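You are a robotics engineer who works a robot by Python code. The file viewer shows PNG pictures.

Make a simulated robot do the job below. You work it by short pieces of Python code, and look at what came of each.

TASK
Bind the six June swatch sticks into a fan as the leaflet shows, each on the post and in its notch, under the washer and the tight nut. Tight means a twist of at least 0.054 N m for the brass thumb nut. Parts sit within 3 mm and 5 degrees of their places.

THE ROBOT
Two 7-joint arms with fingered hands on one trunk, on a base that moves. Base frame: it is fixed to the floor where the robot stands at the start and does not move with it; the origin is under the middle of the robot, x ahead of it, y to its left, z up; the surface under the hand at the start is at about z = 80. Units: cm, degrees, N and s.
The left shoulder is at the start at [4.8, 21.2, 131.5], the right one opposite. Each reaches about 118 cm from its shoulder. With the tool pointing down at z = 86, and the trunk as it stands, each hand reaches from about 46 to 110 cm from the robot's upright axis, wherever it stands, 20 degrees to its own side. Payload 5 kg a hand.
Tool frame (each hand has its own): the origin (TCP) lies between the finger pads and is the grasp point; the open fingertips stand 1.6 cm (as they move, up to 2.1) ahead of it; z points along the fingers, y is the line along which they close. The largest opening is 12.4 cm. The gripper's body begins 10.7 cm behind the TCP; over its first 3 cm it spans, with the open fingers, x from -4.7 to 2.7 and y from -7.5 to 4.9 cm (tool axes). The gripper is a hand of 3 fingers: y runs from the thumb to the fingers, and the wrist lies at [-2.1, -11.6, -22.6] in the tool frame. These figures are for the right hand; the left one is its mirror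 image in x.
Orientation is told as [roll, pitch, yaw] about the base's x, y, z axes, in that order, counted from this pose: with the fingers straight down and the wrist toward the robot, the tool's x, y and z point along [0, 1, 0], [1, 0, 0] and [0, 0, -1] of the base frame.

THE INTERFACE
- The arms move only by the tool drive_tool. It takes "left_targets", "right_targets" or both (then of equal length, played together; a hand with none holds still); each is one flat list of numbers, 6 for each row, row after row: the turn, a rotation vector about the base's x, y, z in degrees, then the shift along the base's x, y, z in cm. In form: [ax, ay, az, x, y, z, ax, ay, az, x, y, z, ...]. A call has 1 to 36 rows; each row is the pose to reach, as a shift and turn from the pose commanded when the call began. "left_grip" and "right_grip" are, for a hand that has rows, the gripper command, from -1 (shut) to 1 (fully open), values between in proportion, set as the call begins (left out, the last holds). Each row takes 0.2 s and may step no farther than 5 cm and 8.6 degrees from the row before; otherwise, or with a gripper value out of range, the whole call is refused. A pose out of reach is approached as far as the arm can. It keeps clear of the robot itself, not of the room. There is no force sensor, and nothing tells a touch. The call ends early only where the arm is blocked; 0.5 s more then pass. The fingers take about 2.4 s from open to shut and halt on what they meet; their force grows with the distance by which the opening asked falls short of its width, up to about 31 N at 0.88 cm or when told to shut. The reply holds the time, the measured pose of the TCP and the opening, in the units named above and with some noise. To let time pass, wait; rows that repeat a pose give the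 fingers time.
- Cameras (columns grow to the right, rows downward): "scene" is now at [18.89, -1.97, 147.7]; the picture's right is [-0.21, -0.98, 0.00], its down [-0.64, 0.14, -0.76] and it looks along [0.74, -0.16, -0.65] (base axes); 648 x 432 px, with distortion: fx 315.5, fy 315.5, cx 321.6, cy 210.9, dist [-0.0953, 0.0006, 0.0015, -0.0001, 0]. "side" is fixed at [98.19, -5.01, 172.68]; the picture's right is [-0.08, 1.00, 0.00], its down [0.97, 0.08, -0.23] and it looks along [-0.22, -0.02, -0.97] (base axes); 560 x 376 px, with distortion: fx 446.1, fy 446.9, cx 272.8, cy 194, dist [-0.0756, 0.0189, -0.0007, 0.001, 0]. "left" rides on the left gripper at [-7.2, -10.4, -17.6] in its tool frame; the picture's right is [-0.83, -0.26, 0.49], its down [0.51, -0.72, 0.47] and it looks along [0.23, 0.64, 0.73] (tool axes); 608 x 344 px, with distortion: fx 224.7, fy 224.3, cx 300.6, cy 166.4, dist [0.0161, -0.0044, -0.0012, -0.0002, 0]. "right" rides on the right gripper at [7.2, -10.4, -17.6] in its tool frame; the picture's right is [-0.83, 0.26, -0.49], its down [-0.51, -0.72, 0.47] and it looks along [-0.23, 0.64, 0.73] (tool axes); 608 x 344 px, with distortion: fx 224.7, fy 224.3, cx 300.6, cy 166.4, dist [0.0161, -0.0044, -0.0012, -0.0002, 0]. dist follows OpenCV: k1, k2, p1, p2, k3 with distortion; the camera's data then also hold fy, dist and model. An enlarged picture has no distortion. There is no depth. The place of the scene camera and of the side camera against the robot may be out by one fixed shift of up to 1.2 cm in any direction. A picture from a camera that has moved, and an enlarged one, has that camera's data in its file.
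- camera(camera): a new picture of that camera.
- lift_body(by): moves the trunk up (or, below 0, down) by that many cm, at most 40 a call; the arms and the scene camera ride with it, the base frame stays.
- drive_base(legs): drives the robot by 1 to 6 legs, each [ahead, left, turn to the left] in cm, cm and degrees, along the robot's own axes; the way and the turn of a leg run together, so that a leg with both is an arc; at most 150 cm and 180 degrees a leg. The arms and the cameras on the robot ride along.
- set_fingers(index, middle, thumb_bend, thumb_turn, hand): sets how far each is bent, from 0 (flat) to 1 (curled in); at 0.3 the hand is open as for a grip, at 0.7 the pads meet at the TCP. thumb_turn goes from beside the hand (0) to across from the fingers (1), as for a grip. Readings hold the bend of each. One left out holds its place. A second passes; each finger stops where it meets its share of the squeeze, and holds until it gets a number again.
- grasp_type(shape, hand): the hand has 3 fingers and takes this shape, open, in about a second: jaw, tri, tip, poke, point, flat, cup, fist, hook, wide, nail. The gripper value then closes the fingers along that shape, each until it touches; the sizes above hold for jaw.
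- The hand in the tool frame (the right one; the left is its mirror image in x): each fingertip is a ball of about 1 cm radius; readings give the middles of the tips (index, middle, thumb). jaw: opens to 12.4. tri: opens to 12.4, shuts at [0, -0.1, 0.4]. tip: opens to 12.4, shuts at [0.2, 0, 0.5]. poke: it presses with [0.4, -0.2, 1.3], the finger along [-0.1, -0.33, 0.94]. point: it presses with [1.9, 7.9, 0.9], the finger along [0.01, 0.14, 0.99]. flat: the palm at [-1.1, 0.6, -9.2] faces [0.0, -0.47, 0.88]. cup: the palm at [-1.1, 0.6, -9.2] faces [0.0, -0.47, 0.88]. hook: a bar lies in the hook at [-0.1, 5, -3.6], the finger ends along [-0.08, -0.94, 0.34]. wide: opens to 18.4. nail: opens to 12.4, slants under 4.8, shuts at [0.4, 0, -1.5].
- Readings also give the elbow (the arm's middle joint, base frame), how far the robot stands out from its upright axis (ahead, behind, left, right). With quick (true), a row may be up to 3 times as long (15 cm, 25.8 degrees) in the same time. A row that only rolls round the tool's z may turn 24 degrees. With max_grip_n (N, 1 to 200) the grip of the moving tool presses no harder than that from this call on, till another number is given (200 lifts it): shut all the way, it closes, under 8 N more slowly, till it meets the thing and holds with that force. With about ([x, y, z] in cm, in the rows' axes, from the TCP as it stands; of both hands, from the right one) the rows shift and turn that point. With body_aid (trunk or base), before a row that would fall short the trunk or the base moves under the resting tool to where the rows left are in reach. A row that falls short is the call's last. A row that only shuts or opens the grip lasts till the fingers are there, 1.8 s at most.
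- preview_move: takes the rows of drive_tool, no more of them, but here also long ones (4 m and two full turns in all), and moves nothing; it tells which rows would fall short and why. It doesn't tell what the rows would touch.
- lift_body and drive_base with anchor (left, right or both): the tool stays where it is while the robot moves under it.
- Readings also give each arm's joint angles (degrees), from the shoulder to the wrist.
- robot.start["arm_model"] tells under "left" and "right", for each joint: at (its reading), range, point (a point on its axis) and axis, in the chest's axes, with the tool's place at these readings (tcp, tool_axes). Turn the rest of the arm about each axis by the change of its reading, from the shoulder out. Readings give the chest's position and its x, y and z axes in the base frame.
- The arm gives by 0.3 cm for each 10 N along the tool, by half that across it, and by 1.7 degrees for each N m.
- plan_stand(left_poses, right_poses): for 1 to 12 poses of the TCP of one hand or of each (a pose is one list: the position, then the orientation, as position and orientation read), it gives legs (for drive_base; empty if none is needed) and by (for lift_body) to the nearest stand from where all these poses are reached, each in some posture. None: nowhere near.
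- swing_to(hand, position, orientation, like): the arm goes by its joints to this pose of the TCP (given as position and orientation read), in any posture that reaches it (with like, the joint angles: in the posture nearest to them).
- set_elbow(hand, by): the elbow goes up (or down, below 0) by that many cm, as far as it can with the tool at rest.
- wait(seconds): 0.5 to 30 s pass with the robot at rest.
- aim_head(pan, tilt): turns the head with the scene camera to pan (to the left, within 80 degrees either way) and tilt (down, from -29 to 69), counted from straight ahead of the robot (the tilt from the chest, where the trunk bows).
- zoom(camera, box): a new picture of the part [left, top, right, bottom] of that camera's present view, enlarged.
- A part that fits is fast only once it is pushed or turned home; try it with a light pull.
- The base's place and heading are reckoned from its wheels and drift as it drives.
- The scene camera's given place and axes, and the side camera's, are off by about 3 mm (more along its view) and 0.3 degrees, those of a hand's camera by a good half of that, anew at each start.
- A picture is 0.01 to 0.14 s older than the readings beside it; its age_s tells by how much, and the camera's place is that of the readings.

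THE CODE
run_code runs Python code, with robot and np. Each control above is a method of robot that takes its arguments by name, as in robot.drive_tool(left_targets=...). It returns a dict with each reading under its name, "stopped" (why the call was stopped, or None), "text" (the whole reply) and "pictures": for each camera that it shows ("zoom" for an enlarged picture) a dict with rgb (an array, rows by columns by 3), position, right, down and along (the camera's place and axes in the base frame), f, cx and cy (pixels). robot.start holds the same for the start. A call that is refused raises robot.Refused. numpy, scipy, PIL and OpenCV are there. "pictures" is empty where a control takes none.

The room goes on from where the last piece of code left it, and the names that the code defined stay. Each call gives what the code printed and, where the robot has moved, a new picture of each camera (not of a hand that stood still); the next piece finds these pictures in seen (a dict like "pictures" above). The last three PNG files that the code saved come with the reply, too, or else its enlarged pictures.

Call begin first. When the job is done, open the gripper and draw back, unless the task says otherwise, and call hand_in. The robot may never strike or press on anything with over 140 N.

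Request:
begin()

```text
The code runs in /workdir/runs/start0.
t: 0.0
left_position: [58.04, 15.45, 99.62]
left_orientation: [0.0, 0.0, 0.0]
left_width: 12.35
left_shape: jaw
left_bend: [0.3, 0.3, 0.3, 0.97]
left_fingertips: [[-0.89, 7.09, 0.44], [1.56, 7.09, 0.56], [0.04, -7.22, 0.2]]
left_joint angles: [34.6, 1.7, -6.1, 133.8, -0.8, -112.1, 6.0]
left_elbow: [20.88, 22.24, 86.43]
right_position: [64.13, -26.45, 112.65]
right_orientation: [-0.1, 0.0, 0.0]
right_width: 12.34
right_shape: jaw
right_bend: [0.3, 0.3, 0.3, 0.97]
right_fingertips: [[0.88, 7.13, 0.4], [-1.64, 7.15, 0.52], [0.01, -7.2, 0.3]]
right_joint angles: [71.8, 58.5, -39.7, 125.8, -126.5, 92.0, -129.6]
right_elbow: [28.19, -60.8, 117.3]
trunk travel left (down, up): [-50.2, 6.2]
robot x, y, heading: [-0.09, 0.03, -0.1]
stands out: [73.7, 26.0, 28.4, 70.2]
chest position: [3.08, 0.01, 132.19]
chest axes: [[0.9438, 0.0, -0.3306], [0.0, 1.0, 0.0], [0.3306, 0.0, 0.9438]]
head pan, tilt: [-12.2, 40.9]
at 0 s; pictures: scene, right, left, side
```

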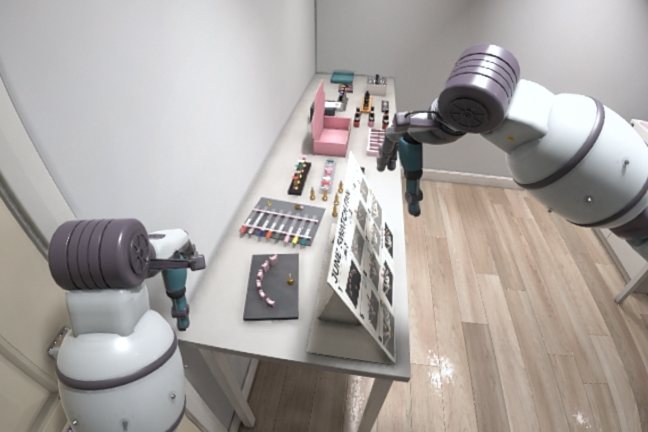

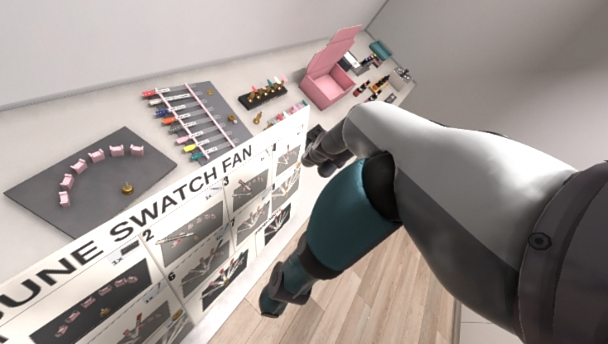

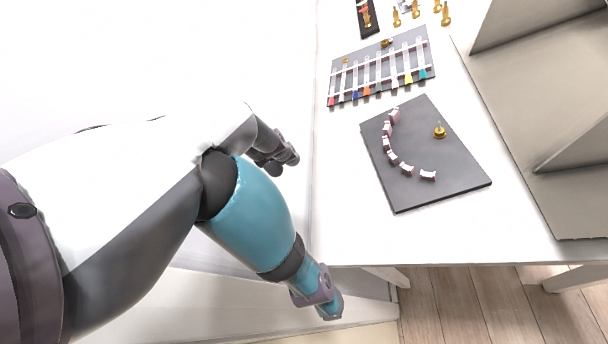

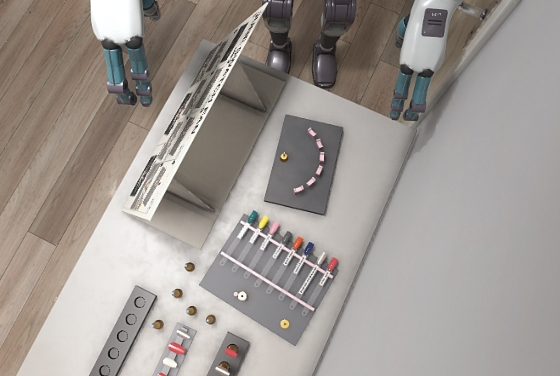

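```python
import json
print(robot.start.keys())
print(robot.start['arm_model'])
for k,p in robot.start['pictures'].items():
    print(k, {a:b for a,b in p.items() if a!='rgb'})
z1=robot.zoom(camera='side',box=[190,200,350,350])
z2=robot.zoom(camera='side',box=[240,105,360,225])
z3=robot.zoom(camera='right',box=[0,100,320,344])
print(z1['text'])
```

```text
dict_keys(['stopped', 'text', 't', 'left_position', 'left_orientation', 'left_width', 'left_shape', 'left_bend', 'left_fingertips', 'left_joint angles', 'left_elbow', 'right_position', 'right_orientation', 'right_width', 'right_shape', 'right_bend', 'right_fingertips', 'right_joint angles', 'right_elbow', 'trunk travel left (down, up)', 'robot x, y, heading', 'stands out', 'chest position', 'chest axes', 'head pan, tilt', 'pictures', 'arm_model'])
{'left': {'at': [34.59, 1.66, -6.13, 133.83, -0.79, -112.07, 6.02], 'range': [[-66.0, 170.0], [-23.0, 147.0], [-147.0, 147.0], [2.0, 144.0], [-164.0, 164.0], [-115.0, 115.0], [-172.0, 172.0]], 'point': [[2.0, 12.79, 0.0], [2.0, 21.17, 0.0], [10.14, 21.59, -11.81], [32.09, 22.18, -37.35], [38.41, 20.61, -24.31], [44.38, 17.7, 4.98], [48.95, 17.7, 1.93]], 'axis': [[0.0, -1.0, 0.0], [0.8233, 0.0, 0.5676], [-0.5674, -0.029, 0.8229], [-0.0716, -0.9939, -0.0844], [-0.1988, 0.0971, -0.9752], [-0.0581, -0.9945, -0.0871], [-0.8319, 0.0, 0.5549]], 'slides': [False, False, False, False, False, False, False], 'tcp': [62.76, 15.56, -12.48], 'tool_axes': [[0.0, 1.0, 0.0], [0.9438, 0.0, 0.3305], [0.3305, 0.0, -0.9438]]}, 'right': {'at': [71.85, 58.51, -39.74, 125.82, -126.53, 92.04, -129.63], 'range': [[-66.0, 170.0], [-23.0, 147.0], [-147.0, 147.0], [2.0, 144.0], [-164.0, 164.0], [-115.0, 115.0], [-172.0, 172.0]], 'point': [[2.0, -12.8, 0.0], [2.0, -21.17, 0.0], [9.12, -33.41, -2.34], [28.47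, -60.77, -5.77], [36.08, -51.67, 2.7], [45.8, -28.55, 19.22], [50.38, -28.55, 16.17]], 'axis': [[0.0, -1.0, 0.0], [-0.3116, 0.0, -0.9502], [0.4964, -0.8527, -0.1628], [-0.4238, -0.4017, 0.8118], [0.3238, 0.7699, 0.55], [-0.4274, 0.6376, -0.6409], [0.832, 0.0001, -0.5548]], 'slides': [False, False, False, False, False, False, False], 'tcp': [64.19, -26.42, 1.76], 'tool_axes': [[-0.0002, 1.0, -0.0002], [0.9438, 0.0003, 0.3306], [0.3306, -0.0001, -0.9438]]}}
scene {'position': array([ 18.89,  -1.97, 147.7 ]), 'right': array([-0.211 , -0.9775,  0.    ]), 'down': array([-0.6396,  0.1381, -0.7562]), 'along': array([ 0.7392, -0.1596, -0.6543]), 'f': 315.5, 'cx': 321.6, 'cy': 210.9, 'fy': 315.5, 'dist': array([-0.0953,  0.0006,  0.0015, -0.0001,  0.    ]), 'model': 'radial', 'age_s': 0.109}
right {'position': array([ 53.77, -19.19, 130.14]), 'right': array([ 0.2618, -0.8299,  0.4927]), 'down': array([-0.7208, -0.5075, -0.472 ]), 'along': array([ 0.6418, -0.2317, -0.7311]), 'f': 224.7, 'cx': 300.6, 'cy': 166.4, 'fy': 224.3, 'dist': array([ 0.0161, -0.0044, -0.0012, -0.0002,  0.    ]), 'model': 'radial', 'age_s': 0.106}
left {'position': array([ 47.71,   8.26, 117.17]), 'right': array([-0.2615, -0.8299, -0.493 ]), 'down': array([-0.7216,  0.5073, -0.4712]), 'along': array([ 0.6411,  0.2325, -0.7314]), 'f': 224.7, 'cx': 300.6, 'cy': 166.4, 'fy': 224.3, 'dist': array([ 0.0161, -0.0044, -0.0012, -0.0002,  0.    ]), 'model': 'radial', 'age_s': 0.117}
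side {'position': array([ 98.19,  -5.01, 172.68]), 'right': array([-0.0772,  0.997 ,  0.    ]), 'down': array([ 0.9714,  0.0752, -0.2251]), 'along': array([-0.2245, -0.0174, -0.9743]), 'f': 446.1, 'cx': 272.8, 'cy': 194.0, 'fy': 446.9, 'dist': array([-0.0756,  0.0189, -0.0007,  0.001 ,  0.    ]), 'model': 'radial', 'age_s': 0.102}
2.47 times; it has an f, cx and cy of its own
at 0 s; pictures: 002_zoom.png, 003_zoom.png, 004_zoom.png
```

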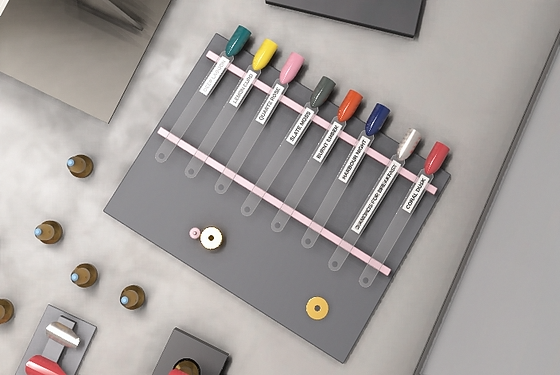

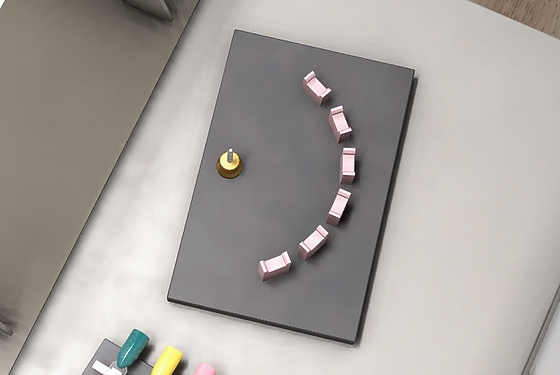

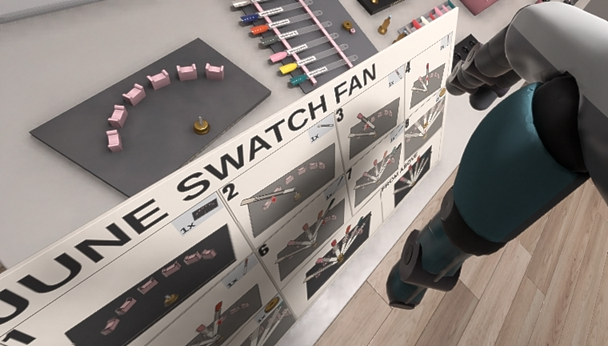

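```python
import cv2
from scipy.spatial.transform import Rotation as Rot
from PIL import Image
np.set_printoptions(precision=2,suppress=True,linewidth=150)
def KD(p):
    K=np.array([[p['f'],0,p['cx']],[0,p.get('fy',p['f']),p['cy']],[0,0,1.]])
    d=np.array(p.get('dist',np.zeros(5)),float) if p.get('dist',None) is not None else np.zeros(5)
    return K,d
def camR(p): return np.array([p['right'],p['down'],p['along']],float).T
def ray(p,uv):
    K,d=KD(p)
    n=cv2.undistortPointsIter(np.array([[uv]],float),K,d,None,None,(cv2.TERM_CRITERIA_COUNT|cv2.TERM_CRITERIA_EPS,50,1e-9))[0,0]
    v=camR(p)@np.array([n[0],n[1],1.]); return np.array(p['position'],float),v/np.linalg.norm(v)
def onz(p,uv,z):
    o,v=ray(p,uv); return o+v*(z-o[2])/v[2]
def proj(p,X):
    X=np.atleast_2d(np.array(X,float)); K,d=KD(p)
    Y=(X-np.array(p['position']))@camR(p)
    return cv2.projectPoints(Y,np.zeros(3),np.zeros(3),K,d)[0][:,0]
def tri(obs):
    A=np.zeros((3,3));b=np.zeros(3);rs=[]
    for p,uv in obs:
        o,v=ray(p,uv);M=np.eye(3)-np.outer(v,v);A+=M;b+=M@o;rs.append((o,M))
    X=np.linalg.solve(A,b); return X,np.array([np.linalg.norm(M@(X-o)) for o,M in rs])
S=robot.start['pictures']
print('leaflet top near',tri([(S['scene'],(326,280)),(S['side'],(267,2))]))
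print('leaflet top far',tri([(S['scene'],(350,151)),(S['side'],(150,220)),(S['right'],(309,106))]))
print('leaf bottom near',onz(S['scene'],(395,362),80),'far',onz(S['side'],(122,210),80))
print('post',tri([(S['scene'],(291,280)),(S['side'],(284,157)),(S['right'],(127,188)),(S['left'],(439,131))]))
for uv in [(185,340),(409,380),(395,75),(316,72)]: print(onz(S['scene'],uv,80))
for uv in [(201,39),(415,128),(15,376),(312,376)]: print(onz(S['side'],uv,80))
print({k:v for k,v in z1['pictures']['zoom'].items() if k!='rgb'}, z1['pictures']['zoom']['rgb'].shape)
```

```text
leaflet top near (array([ 49.12,  -9.53, 106.07]), array([0.3, 0.3]))
leaflet top far (array([ 88.32, -24.49, 105.93]), array([0.24, 0.07, 0.25]))
leaf bottom near [ 43.58 -23.44  80.  ] far [ 82.82 -38.5   80.  ]
post (array([69.09, -4.67, 82.01]), array([0.51, 0.21, 0.33, 0.33]))
[58.01 21.46 80.  ]
[ 39.28 -24.9   80.  ]
[224.62 -98.1   80.  ]
[241.03 -45.94  80.  ]
[ 41.01 -26.34  80.  ]
[59.39 23.73 80.  ]
[118.39 -55.66  80.  ]
[112.93   3.87  80.  ]
{'position': array([ 98.19,  -5.01, 172.68]), 'right': array([-0.08,  1.  ,  0.  ]), 'down': array([ 0.97,  0.08, -0.23]), 'along': array([-0.22, -0.02, -0.97]), 'f': 1103.6, 'cx': 287.2, 'cy': -14.9, 'age_s': 0.102} (375, 560, 3)
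at 0 s; pictures: none, as the robot has not moved
```

```python
R0=np.array([[0,1,0],[1,0,0],[0,0,-1.]]).T
def Rof(o): return Rot.from_euler('xyz',o,degrees=True).as_matrix()@R0
def Oof(R): return Rot.from_matrix(R@R0.T).as_euler('xyz',degrees=True)
last=dict(robot.start)
def upd(r):
    global last
    for k,v in r.items():
        if k!='pictures': last[k]=v
    return r
def pose(h): return np.array(last[h+'_position'],float),Rof(last[h+'_orientation'])
def rows_to(h,p,R,step=3.0,astep=6.0,frm=None,nmin=1):
    p0,Ra=frm if frm is not None else pose(h)
    rv=Rot.from_matrix(R@Ra.T).as_rotvec(degrees=True); d=np.array(p)-p0
    n=int(max(nmin,np.ceil(np.linalg.norm(d)/step),np.ceil(np.linalg.norm(rv)/astep)))
    return [np.r_[rv*(i+1)/n,d*(i+1)/n] for i in range(n)]
def flat(rows): return [float(x) for r in rows for x in r]
def st(h):
    print(h,last[h+'_position'],last[h+'_orientation'],'w',last[h+'_width'],'q',last[h+'_joint angles'],'elb',last[h+'_elbow'],'stopped',last.get('stopped'),'t',last['t'])
def goto(h,p,R,step=3.0,astep=6.0,**kw):
    rows=rows_to(h,p,R,step,astep)
    assert len(rows)<=36
    r=upd(robot.drive_tool(**{h+'_targets':flat(rows)},**kw)); st(h); return r
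def prev(h,p,R):
    r=robot.preview_move(**{h+'_targets':flat(rows_to(h,p,R,4,8))}); print(r['text']); return r
prev('right',[64,-50,108],Rof([0,0,45]))
```

```text
right hand would fall short: row 5, 6, 7 (row 5: joint 7 at its end (1 is at the shoulder); short by 3.3 cm and 6.0 degrees; another posture of the arm reaches the last pose; with body_aid the robot looks for a place from which the rows are in reach)
right fingertips at the last pose, as now bent (base frame): [[68.4, -44.3, 107.5], [70.2, -46.0, 107.4], [58.9, -55.1, 107.7]]
at 0 s; pictures: scene, side
```

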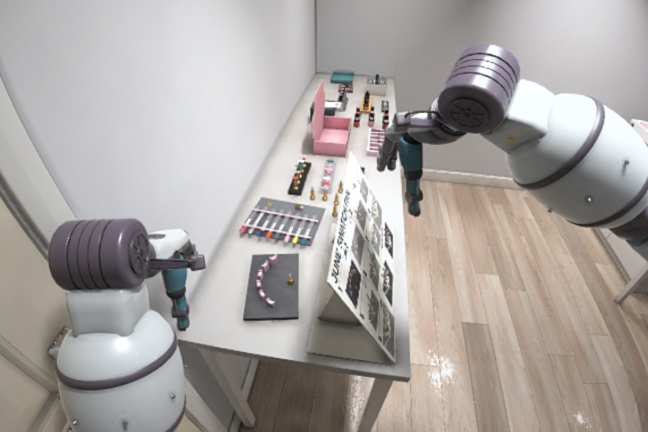

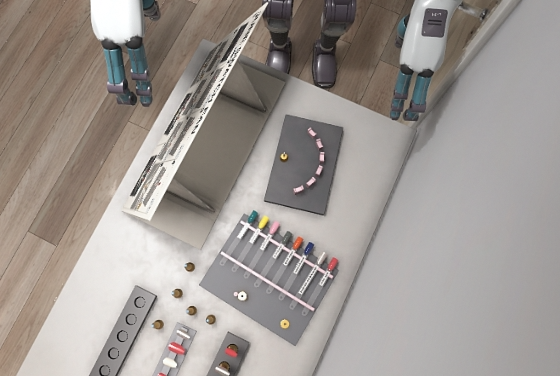

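```python
from scipy.optimize import least_squares
AM=robot.start['arm_model']
def chest():
    return np.array(last['chest position'],float),np.array(last['chest axes'],float).T
def fk(h,q,ch=None,allp=False):
    m=AM[h]; R=np.eye(3); t=np.zeros(3); pts=[]
    for i in range(7):
        a=np.array(m['axis'][i]);a=a/np.linalg.norm(a);p=np.array(m['point'][i])
        pts.append(R@p+t)
        Ri=Rot.from_rotvec(a*np.radians(q[i]-m['at'][i])).as_matrix()
        t=R@(p-Ri@p)+t; R=R@Ri
    P=R@np.array(m['tcp'])+t; RR=R@np.array(m['tool_axes']).T
    c,C=ch if ch is not None else chest()
    if allp: return C@P+c,C@RR,np.array([C@x+c for x in pts])
    return C@P+c,C@RR
def ik(h,p,R,q0,ch=None,w=0.002):
    rg=np.array(AM[h]['range']);q0=np.clip(q0,rg[:,0]+2.1,rg[:,1]-2.1)
    def f(q):
        P,RR=fk(h,q,ch); return np.r_[P-p,Rot.from_matrix(RR@R.T).as_rotvec()*30,w*(q-q0)]
    s=least_squares(f,q0,bounds=(rg[:,0]+2,rg[:,1]-2),max_nfev=60); return s.x,np.linalg.norm(s.fun[:6])
print(fk('right',last['right_joint angles'],allp=True)); print(fk('left',last['left_joint angles'],allp=True))
for p,o in [([64,-55,108],[0,0,20]),([64,-55,105],[0,0,15]),([66,-55,100],[0,0,25]),([70,-55,105],[15,0,20])]:
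    print(p,o); prev('right',p,Rof(o))
```

```text
(array([ 64.25, -26.39, 112.61]), array([[ 0.,  1., -0.],
       [ 1.,  0.,  0.],
       [ 0., -0., -1.]]), array([[  4.97, -12.79, 131.53],
       [  4.97, -21.16, 131.53],
       [ 10.91, -33.4 , 126.96],
       [ 28.04, -60.76, 117.31],
       [ 38.02, -51.66, 122.79],
       [ 52.67, -28.55, 135.17],
       [ 55.99, -28.55, 130.78]]))
(array([58.19, 15.63, 99.64]), array([[-0.,  1., -0.],
       [ 1.,  0.,  0.],
       [ 0., -0., -1.]]), array([[  4.97,  12.8 , 131.53],
       [  4.97,  21.18, 131.53],
       [  8.75,  21.61, 117.69],
       [ 21.03,  22.23,  86.33],
       [ 31.31,  20.66,  96.55],
       [ 46.64,  17.74, 122.21],
       [ 49.94,  17.75, 117.82]]))
[64, -55, 108] [0, 0, 20]
right hand would fall short: row 7, 8 (row 7: joint 7 at its end (1 is at the shoulder); short by 1.7 cm and 1.0 degrees; another posture of the arm reaches the last pose; with body_aid the robot looks for a place from which the rows are in reach)
right fingertips at the last pose, as now bent (base frame): [[70.3, -51.7, 107.5], [71.3, -54.0, 107.4], [57.2, -57.4, 107.7]]
[64, -55, 105] [0, 0, 15]
right hand would fall short: row 8 (row 8: joint 7 at its end (1 is at the shoulder); short by 2.4 cm and 1.0 degrees; another posture of the arm reaches the last pose; with body_aid the robot looks for a place from which the rows are in reach)
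right fingertips at the last pose, as now bent (base frame): [[70.6, -52.3, 104.5], [71.4, -54.6, 104.4], [57.0, -56.8, 104.7]]
[66, -55, 100] [0, 0, 25]
right hand would fall short: row 6, 7, 8 (row 6: joint 7 at its end (1 is at the shoulder); short by 0.5 cm and 0.0 degrees; another posture of the arm reaches the last pose; with body_aid the robot looks for a place from which the rows are in reach)
right fingertips at the last pose, as now bent (base frame): [[72.0, -51.1, 99.5], [73.2, -53.4, 99.4], [59.5, -58.0, 99.7]]
[70, -55, 105] [15, 0, 20]
right hand would fall short: row 6, 7, 8 (row 6: joint 7 at its end (1 is at the shoulder); short by 0.8 cm and 1.0 degrees; another posture of the arm reaches the last pose; with body_aid the robot looks for a place from which the rows are in reach)
right fingertips at the last pose, as now bent (base frame): [[76.3, -51.6, 104.8], [77.2, -53.8, 104.0], [63.2, -57.4, 104.8]]
at 0 s; pictures: scene, side
```

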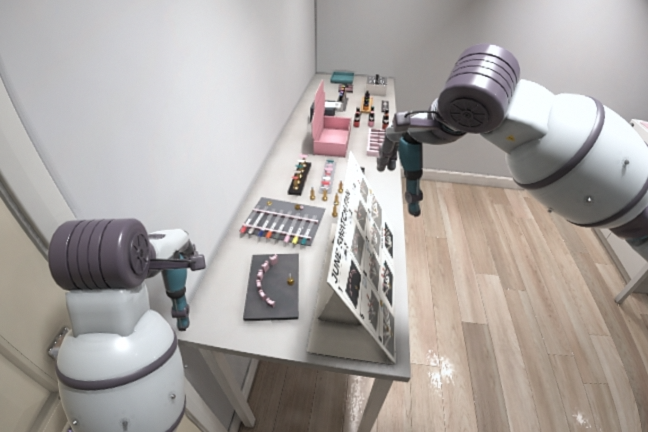

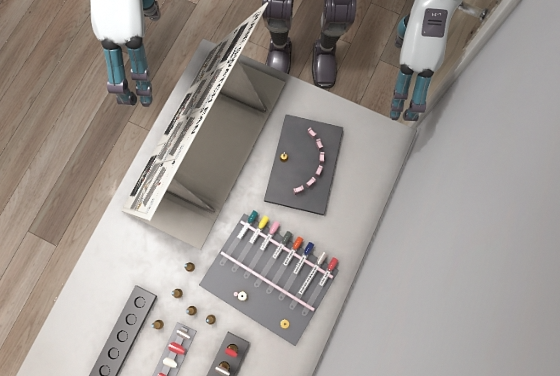

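```python
CAM={'right':(np.array([7.2,-10.4,-17.6]),None),'left':(np.array([-7.2,-10.4,-17.6]),None)}
for h in CAM:
    P,R=pose(h); CAM[h]=(R.T@(S[h]['position']-P),R.T@camR(S[h]))
print(CAM)
def lookpose(h,cpos,tgt,roll,uv=(220,150)):
    # camera pose so that tgt is at pixel uv
    a=np.array(tgt,float)-cpos;a/=np.linalg.norm(a)
    r=np.cross(a,[0,0,1.]);r/=np.linalg.norm(r);d=np.cross(a,r)
    Rc=Rot.from_rotvec(a*np.radians(roll)).as_matrix()@np.array([r,d,a]).T
    v=np.array([(uv[0]-300.6)/224.7,(uv[1]-166.4)/224.3,1]);v/=np.linalg.norm(v)
    ax=np.cross(v,[0,0,1.]);Rr=Rot.from_rotvec(ax/np.linalg.norm(ax)*np.arccos(v[2])).as_matrix()
    Rc=Rc@Rr
    R=Rc@CAM[h][1].T; U,_,V=np.linalg.svd(R);R=U@V
    return np.array(cpos)-R@CAM[h][0],R
LC=np.array([66,-24,93.]);LN=np.array([-0.31,-0.81,0.5])
for roll in range(-90,91,20):
    p,R=lookpose('right',LC+LN*34+[0,0,3],LC,roll,(170,166))
    q,e=ik('right',p,R,np.array(last['right_joint angles']))
    q2,e2=ik('right',p,R,np.array([40,30,-6,110,30,-90,30.]))
    print(roll,p,Oof(R),q.round(),round(e,1),q2.round(),round(e2,1))
```

```text
{'right': (array([  7.23, -10.36, -17.5 ]), array([[-0.83, -0.51, -0.23],
       [ 0.26, -0.72,  0.64],
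       [-0.49,  0.47,  0.73]])), 'left': (array([ -7.19, -10.33, -17.55]), array([[-0.83,  0.51,  0.23],
       [-0.26, -0.72,  0.64],
       [ 0.49,  0.47,  0.73]]))}
-90 [ 67.2  -33.47 111.66] [-56.38 -12.48 116.57] [ 140.   69. -145.   97. -162.  -51. -170.] 6.3 [  42.   31.   17.  103.   99.  -96. -106.] 0.0
-70 [ 69.93 -35.83 109.85] [-43.06 -23.11 101.16] [ 139.   70. -145.   96. -162.  -46. -157.] 3.7 [ 41.  42.   8.  98. 105. -81. -92.] 0.0
-50 [ 71.56 -38.39 107.18] [-26.04 -29.53  82.25] [ 138.   70. -145.   93. -162.  -43. -139.] 2.7 [ 41.  43.   6.  95. 102. -77. -76.] 0.0
-30 [ 71.9  -40.84 103.99] [ -6.97 -30.33  61.36] [ -30.  121.   12.   92. -145.  -42. -132.] 0.0 [ 45.  27.  21.  92.  81. -93. -60.] 0.0
-10 [ 70.91 -42.88 100.66] [ 10.85 -25.31  41.68] [ 132.   70. -145.   88. -162.  -36. -105.] 3.1 [ 42.  29.  21.  90.  77. -91. -43.] 0.0
10 [ 68.7  -44.27  97.58] [ 25.19 -15.64  25.32] [  70.   81.  -66.  107.  -90.   25. -170.] 9.4 [ 39.  29.  22.  91.  73. -91. -26.] 0.0
30 [ 65.54 -44.84  95.13] [35.87 -2.9  12.28] [  27.   61.   -4.   99.  -90.   59. -170.] 4.5 [ 35.  30.  23.  93.  70. -93.  -8.] 0.0
50 [ 61.82 -44.53  93.6 ] [43.6  11.73  1.57] [  23.   54.    5.   96.  -89.   70. -163.] 0.0 [ 32.  29.  25.  96.  67. -98.  11.] 0.0
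70 [ 57.98 -43.36  93.18] [48.94 27.48 -7.92] [  40.   84.  -42.  100.  -61.   44. -152.] 0.0 [  29.   28.   28.  100.   65. -105.   30.] 0.0
90 [ 54.48 -41.49  93.92] [ 51.84  43.84 -17.52] [  49.   88.  -54.  105.  -59.   45. -133.] 0.0 [  27.   25.   30.  105.   65. -113.   51.] 0.0
at 0 s; pictures: none, as the robot has not moved
```

```python
r=goto('right',[62,-52,116],Rof([0,0,-15]))
p=np.array([68,-52,116.]);R=Rof([-10,-25,45])
q,e=ik('right',p,R,np.array([45,27,21,92,81,-93,-60.]));print(q,e)
```

```text
right [61.93, -52.0, 115.8] [0.3, -0.1, -14.9] w 12.38 q [61.3, 86.2, -31.1, 116.1, -113.2, 73.9, -135.2] elb [10.46, -68.76, 129.78] stopped None t 2.3
[ 47.02  36.11  27.87 100.13  73.64 -94.48 -44.16] 0.00021304292338679317
at 2 s; pictures: scene, right, side
```

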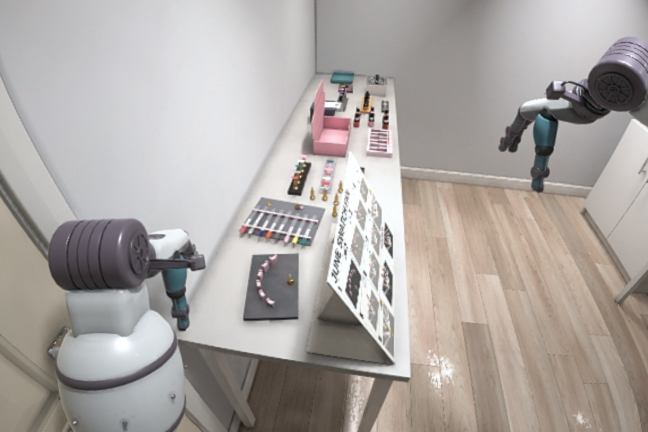

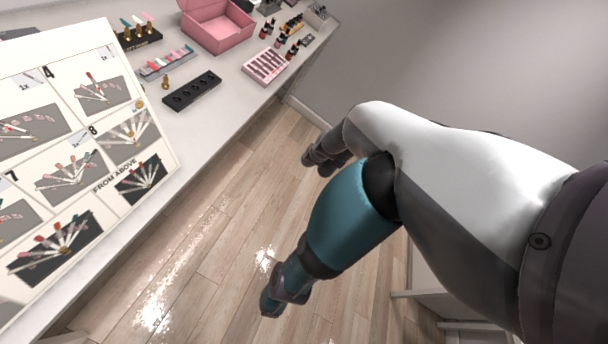

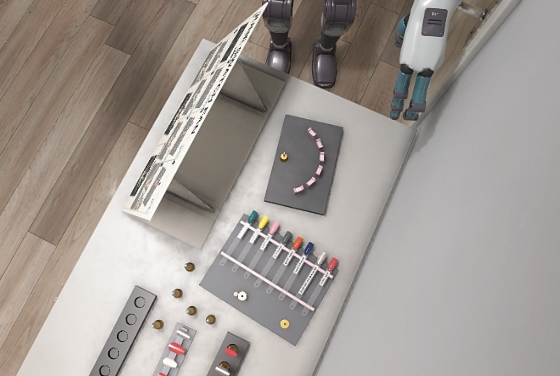

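```python
r=upd(robot.swing_to(hand='right',position=[68,-55,117],orientation=[-10,-25,45],like=[float(x) for x in q]));st('right');print(r['text'])
p,R=lookpose('right',LC+LN*36+[0,0,3],LC,-30,(170,166))
print(p,Oof(R))
r=goto('right',p,R)
```

```text
right [68.01, -55.01, 117.06] [-10.2, -24.8, 45.1] w 12.39 q [25.9, 77.9, 6.9, 96.3, 115.1, -51.6, -50.1] elb [9.69, -68.11, 122.2] stopped None t 9.1
t: 9.1
left_position: [58.05, 15.46, 99.61]
left_orientation: [0.0, 0.0, 0.0]
left_width: 12.35
left_shape: jaw
left_bend: [0.3, 0.3, 0.3, 0.97]
left_fingertips: [[-0.89, 7.09, 0.44], [1.56, 7.09, 0.56], [0.04, -7.22, 0.2]]
left_joint angles: [34.9, 1.6, -6.1, 134.0, -0.8, -112.3, 6.0]
left_elbow: [21.35, 22.28, 86.43]
right_position: [68.01, -55.01, 117.06]
right_orientation: [-10.2, -24.8, 45.1]
right_width: 12.39
right_shape: jaw
right_bend: [0.3, 0.3, 0.3, 0.97]
right_fingertips: [[0.88, 7.13, 0.4], [-1.64, 7.15, 0.52], [0.01, -7.2, 0.3]]
right_joint angles: [25.9, 77.9, 6.9, 96.3, 115.1, -51.6, -50.1]
right_elbow: [9.69, -68.11, 122.2]
trunk travel left (down, up): [-50.2, 6.2]
robot x, y, heading: [-0.09, 0.03, -0.1]
stands out: [75.5, 26.0, 28.4, 80.1]
chest position: [2.94, -0.01, 132.04]
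chest axes: [[0.9428, 0.0, -0.3335], [0.0, 1.0, 0.0], [0.3335, 0.0, 0.9428]]
head pan, tilt: [-12.2, 40.9]
[ 71.29 -42.43 105.06] [ -6.94 -30.55  61.35]
right [71.45, -42.43, 105.12] [-6.8, -31.0, 61.3] w 12.39 q [40.6, 59.5, -9.2, 90.8, 115.9, -60.4, -65.0] elb [16.93, -61.95, 109.78] stopped None t 10.8
at 11 s; pictures: scene, right, side
```

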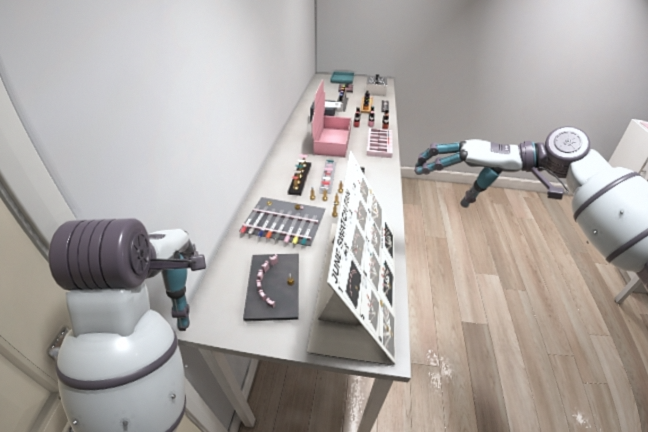

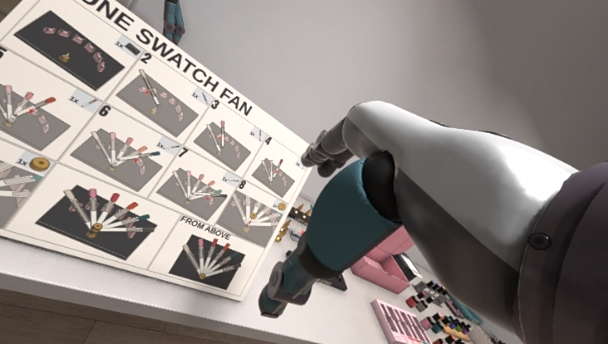

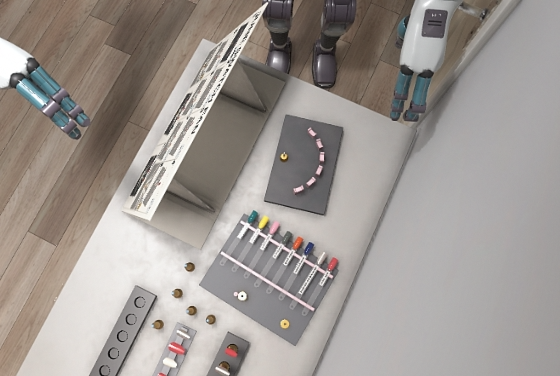

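```python
def zoom(cam,box):
    return robot.zoom(camera=cam,box=[int(round(b)) for b in box])['pictures']['zoom']
def cam(c): return robot.camera(camera=c)['pictures'][c]
def ortho(p,O,U,V,w,h,s):
    gx,gy=np.meshgrid(np.arange(int(w*s))/s,np.arange(int(h*s))/s)
    X=np.array(O)+gx[...,None]*np.array(U)+gy[...,None]*np.array(V)
    Y=(X-p['position'])@camR(p); x=Y[...,0]/Y[...,2];y=Y[...,1]/Y[...,2]
    K,d=KD(p);r2=x*x+y*y;k=1+d[0]*r2+d[1]*r2*r2
    xd=x*k+2*d[2]*x*y+d[3]*(r2+2*x*x);yd=y*k+d[2]*(r2+2*y*y)+2*d[3]*x*y
    u=(K[0,0]*xd+K[0,2]).astype(np.float32);v=(K[1,1]*yd+K[1,2]).astype(np.float32)
    im=cv2.remap(np.ascontiguousarray(p['rgb']),u,v,cv2.INTER_CUBIC)
    H,W=p['rgb'].shape[:2]
    m=(u>1)&(v>1)&(u<W-2)&(v<H-2)&(Y[...,2]>0)
    return im,m
def save(im,n): Image.fromarray(np.asarray(im).astype(np.uint8)).save(n)
LU=np.array([39.2,-15,0]);LU/=np.linalg.norm(LU);LV=np.array([-5.5,-14,-26.]);LV/=np.linalg.norm(LV);LO=np.array([49.1,-9.5,106.])-LU-LV
def mosaic(c,boxes,O,U,V,w,h,s,base=None):
    out=None
    if base is not None: out,_=ortho(base,O,U,V,w,h,s)
    for b in boxes:
        im,m=ortho(zoom(c,b),O,U,V,w,h,s)
        if out is None: out=np.zeros_like(im)
        out[m]=im[m]
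    return out
boxes=[[x,y,x+120,y+68] for y in range(0,280,60) for x in (0,100,200)]
M=mosaic('right',boxes,LO,LU,LV,44,32,36,seen['right'])
save(M,'leaf.png')
```

```text
at 11 s; pictures: leaf.png
```

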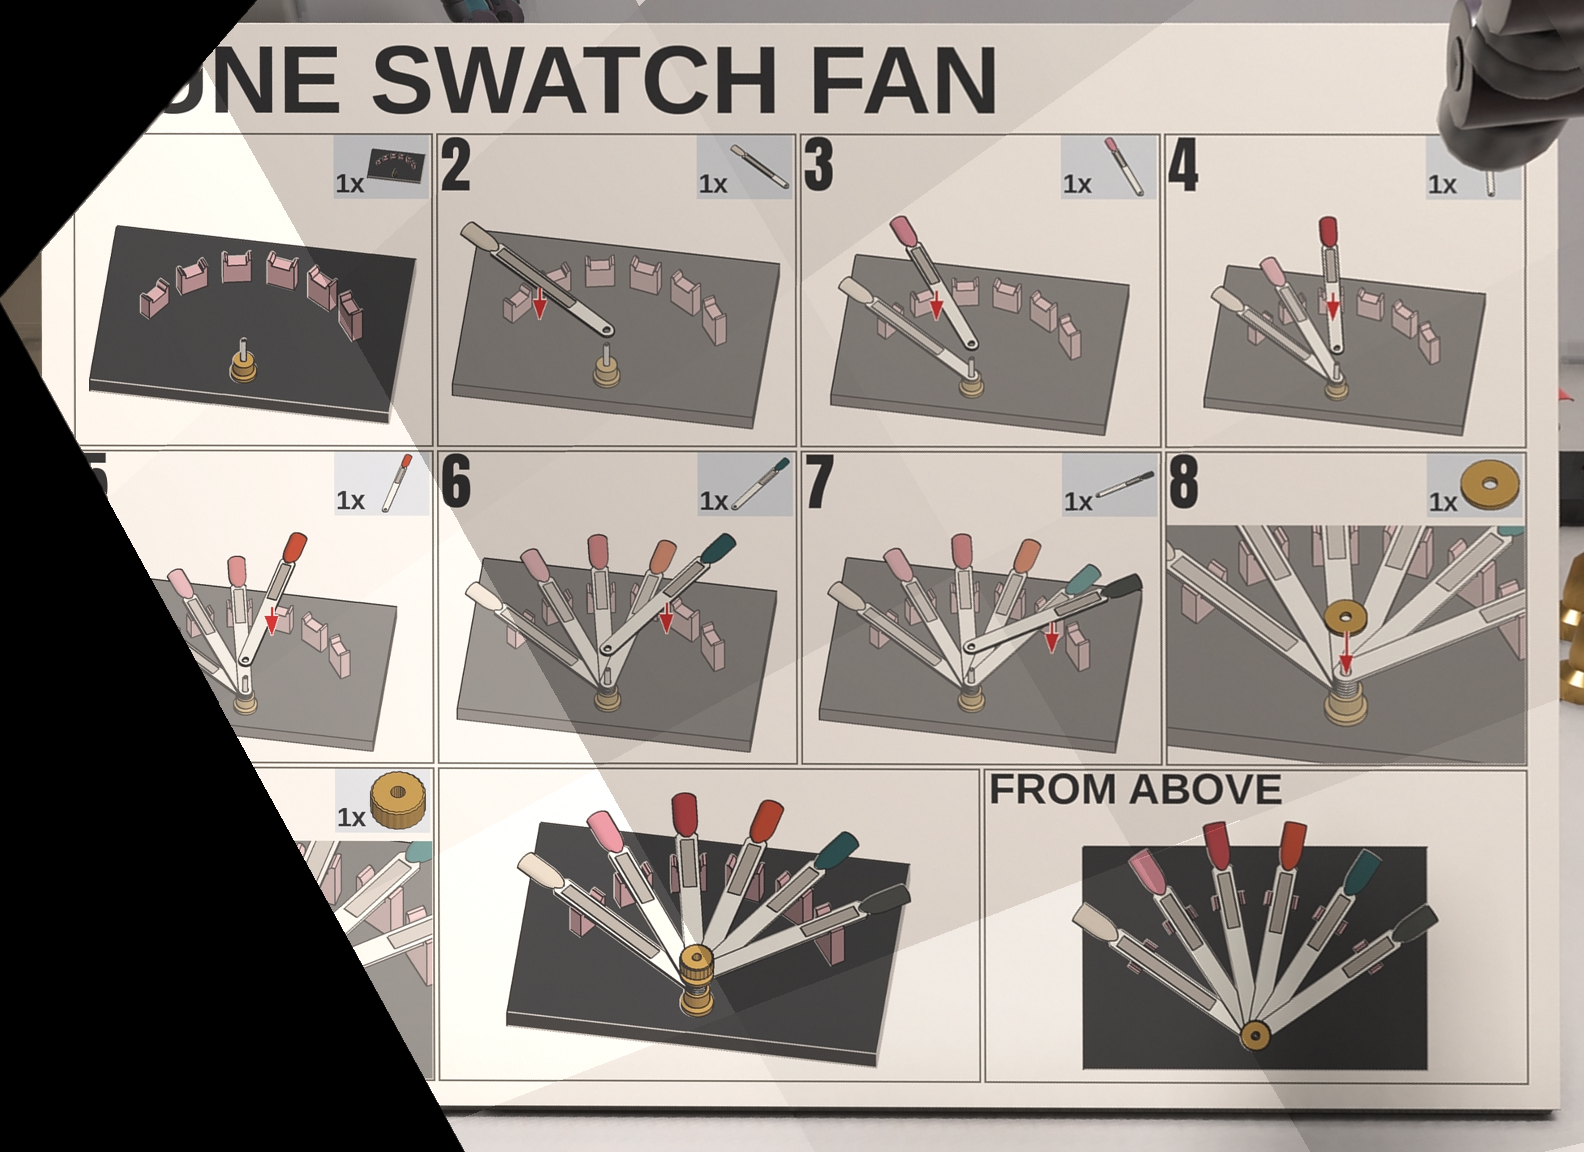

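```python
p,R=lookpose('right',LC+LN*36+[0,0,3]-LU*12,LC-LU*12,-20,(170,166))
r=goto('right',p,R)
b=cam('right')
M=mosaic('right',boxes,LO,LU,LV,24,32,36,b)
save(M,'leaf2.png')
```

```text
right [59.74, -39.13, 103.28] [2.5, -28.8, 51.1] w 12.39 q [9.9, 69.4, 8.0, 109.8, 119.8, -46.9, -53.9] elb [5.79, -66.39, 114.42] stopped None t 12.3
at 12 s; pictures: scene, right, side, leaf2.png
```

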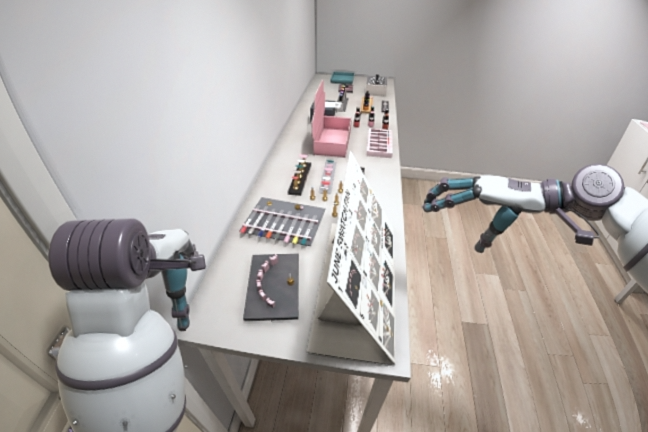

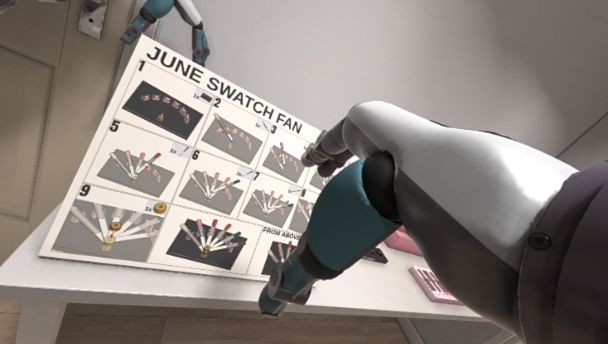

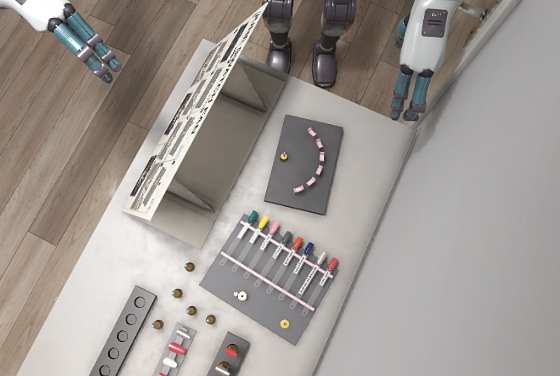

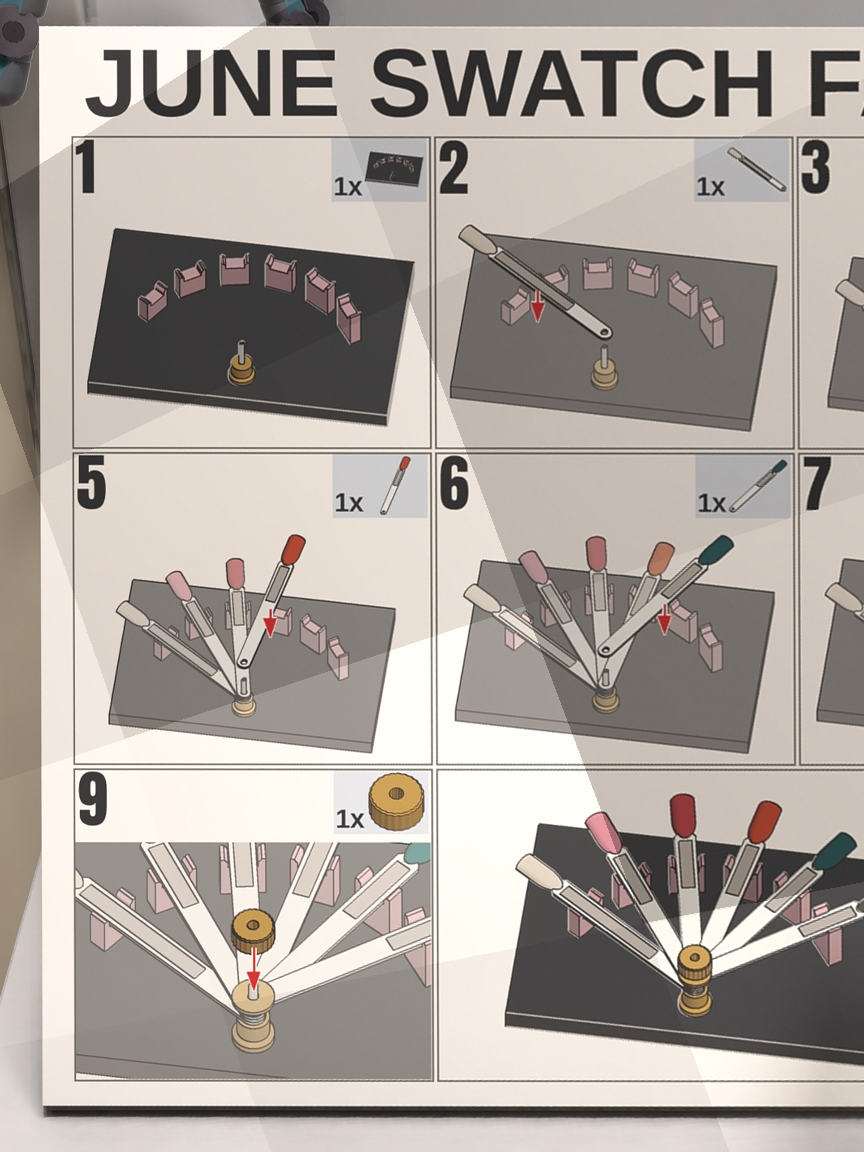

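```python
def zoomat(c,X,base,fac=6):
    uv=proj(base,X)[0];H,W=base['rgb'].shape[:2];w=W/fac;h=H/fac
    x0=np.clip(uv[0]-w/2,0,W-w);y0=np.clip(uv[1]-h/2,0,H-h)
    return zoom(c,[x0,y0,x0+w,y0+h])
def grid(im,x0,y0,s,step=1,lab=2):
    # top view: image right = +x , image up = +y ; (x0,y0) top-left
    im=im.copy();H,W=im.shape[:2]
    for x in np.arange(np.ceil(x0),x0+W/s,step):
        u=int(round((x-x0)*s));cv2.line(im,(u,0),(u,8),(0,255,0),1)
        if abs(x%lab)<1e-6: cv2.putText(im,'%g'%x,(u+2,20),0,0.4,(0,255,0),1)
    for y in np.arange(np.floor(y0),y0-H/s,-step):
        v=int(round((y0-y)*s));cv2.line(im,(0,v),(8,v),(0,255,0),1)
        if abs(y%lab)<1e-6: cv2.putText(im,'%g'%y,(10,v+4),0,0.4,(0,255,0),1)
    return im
def topmosaic(c,base,x0,x1,y0,y1,z,s,stepc=8,fac=6):
    O=[x0,y1,z];out,_=ortho(base,O,[1,0,0],[0,-1,0],x1-x0,y1-y0,s);zs=[]
    best=np.full(out.shape[:2],1e9)
    gx,gy=np.meshgrid(x0+np.arange(out.shape[1])/s,y1-np.arange(out.shape[0])/s)
    nx=max(1,int(round((x1-x0)/stepc)));ny=max(1,int(round((y1-y0)/stepc)))
    for x in x0+(np.arange(nx)+.5)*(x1-x0)/nx:
        for y in y0+(np.arange(ny)+.5)*(y1-y0)/ny:
            zz=zoomat(c,[x,y,z],base,fac);zs.append(zz)
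            im,m=ortho(zz,O,[1,0,0],[0,-1,0],x1-x0,y1-y0,s);d=np.hypot(gx-x,gy-y);m&=d<best
            out[m]=im[m];best[m]=d[m]
    return out,zs
sb=cam('side')
A,zsA=topmosaic('side',sb,58,84,-11,11,82.3,45,10)
save(grid(A,58,11,45),'board.png')
B,zsB=topmosaic('side',sb,79,108,-23,8,81.5,40,10)
save(grid(B,79,8,40),'tray.png')
```

```text
at 12 s; pictures: board.png, tray.png
```

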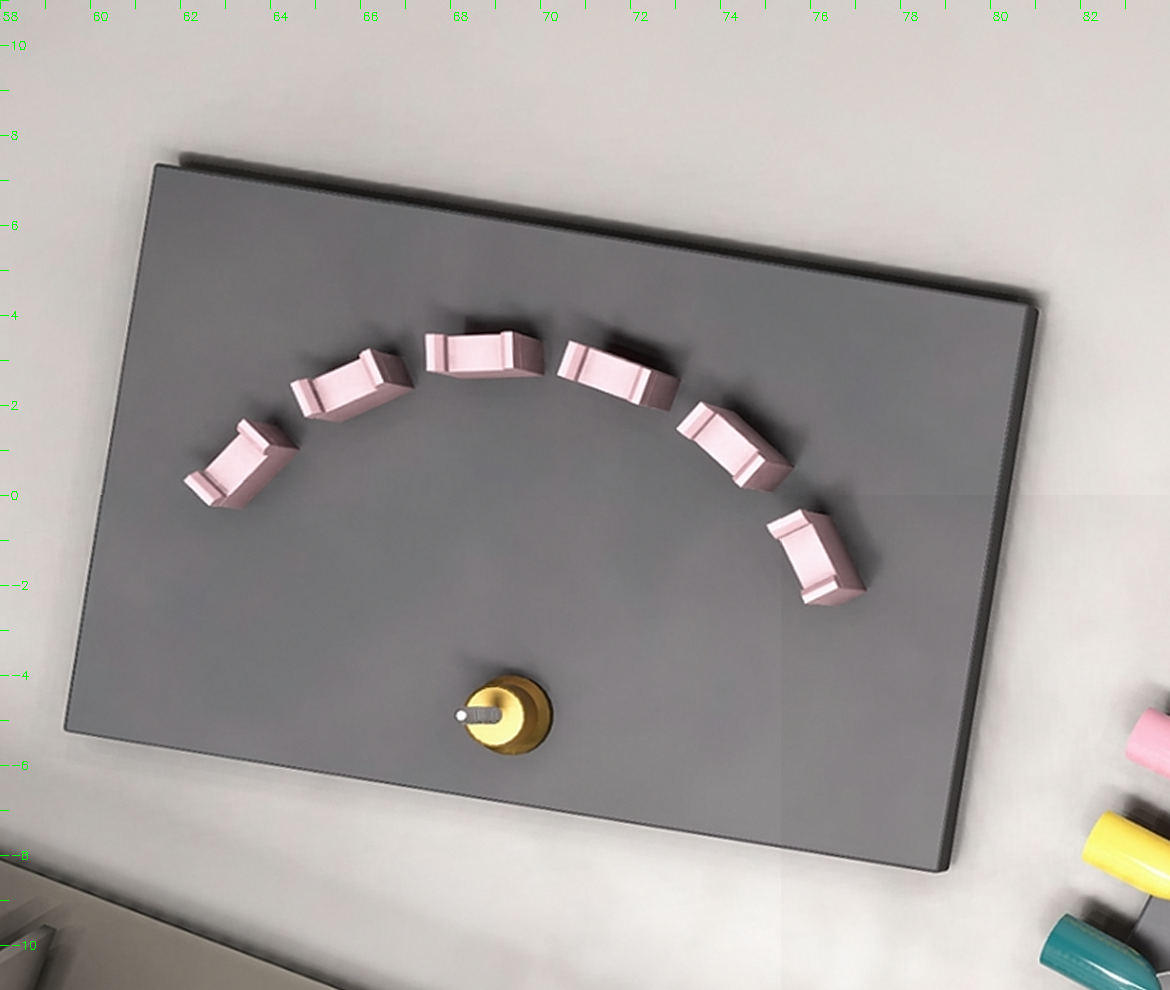

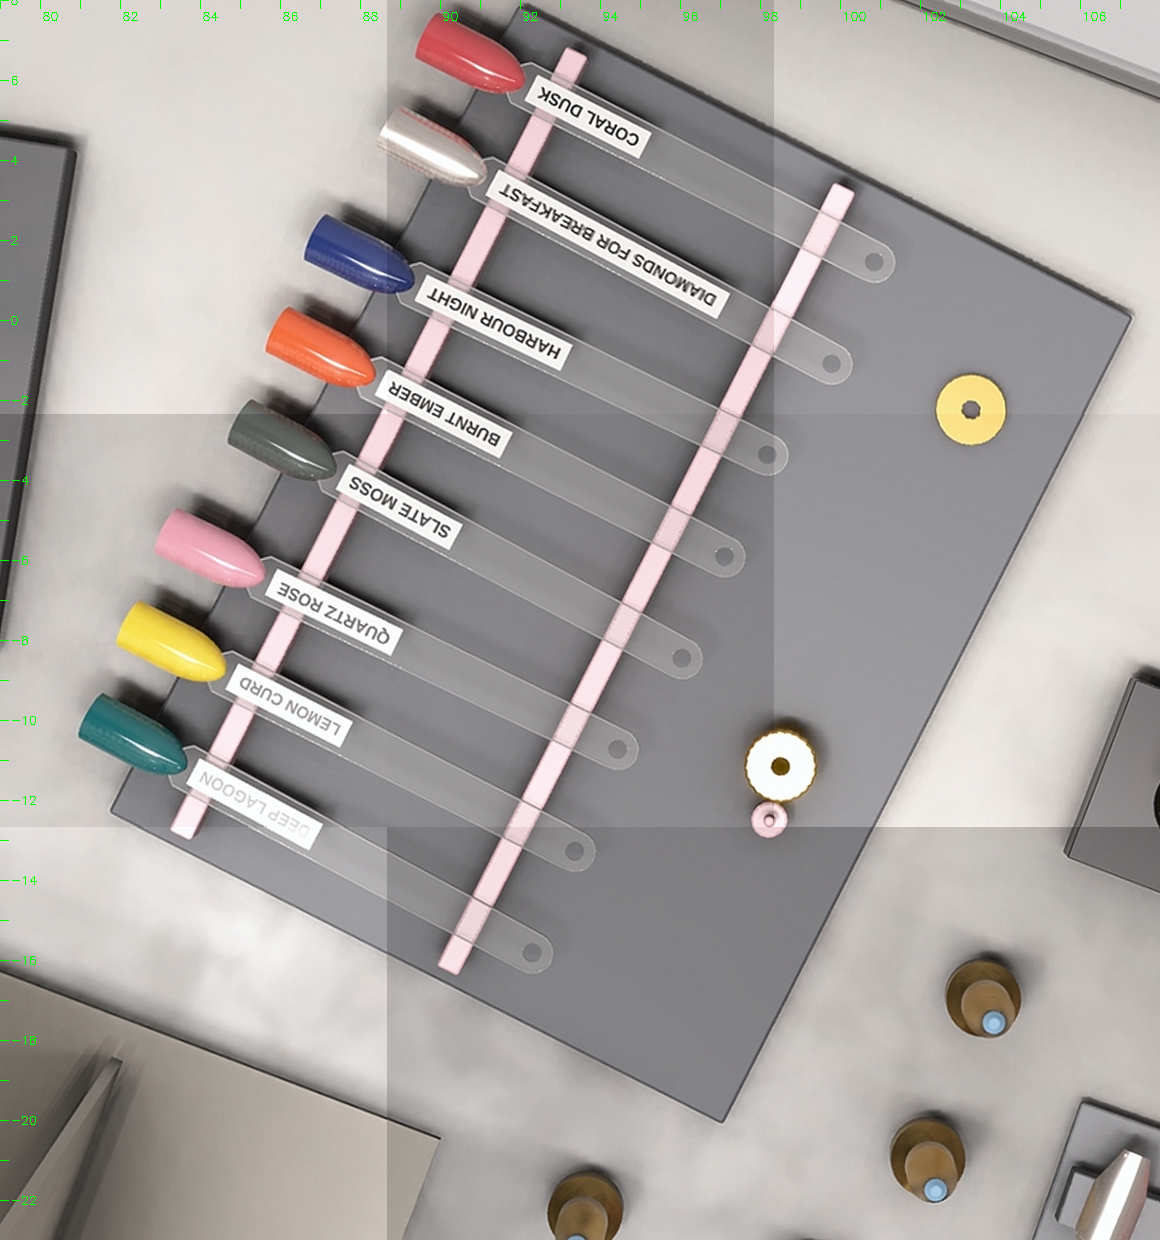

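```python
sc=cam('scene');lf=cam('left')
s1=zoomat('scene',[69,-2,82],sc);s2=zoomat('scene',[93,-5,81],sc)
l1=zoomat('left',[69,-1,82],lf);l2=zoomat('left',[93,-5,81],lf,5)
up=lambda p,k=2:cv2.resize(p['rgb'],None,fx=k,fy=k,interpolation=cv2.INTER_CUBIC)
save(up(s1),'a.png');save(up(s2),'b.png');save(np.vstack([up(l1)[:,:1200],up(l2)[:,:1200]]),'c.png')
print(s1['rgb'].shape,l1['rgb'].shape,l2['rgb'].shape)
```

```text
(436, 648, 3) (346, 608, 3) (346, 608, 3)
at 12 s; pictures: a.png, b.png, c.png
```

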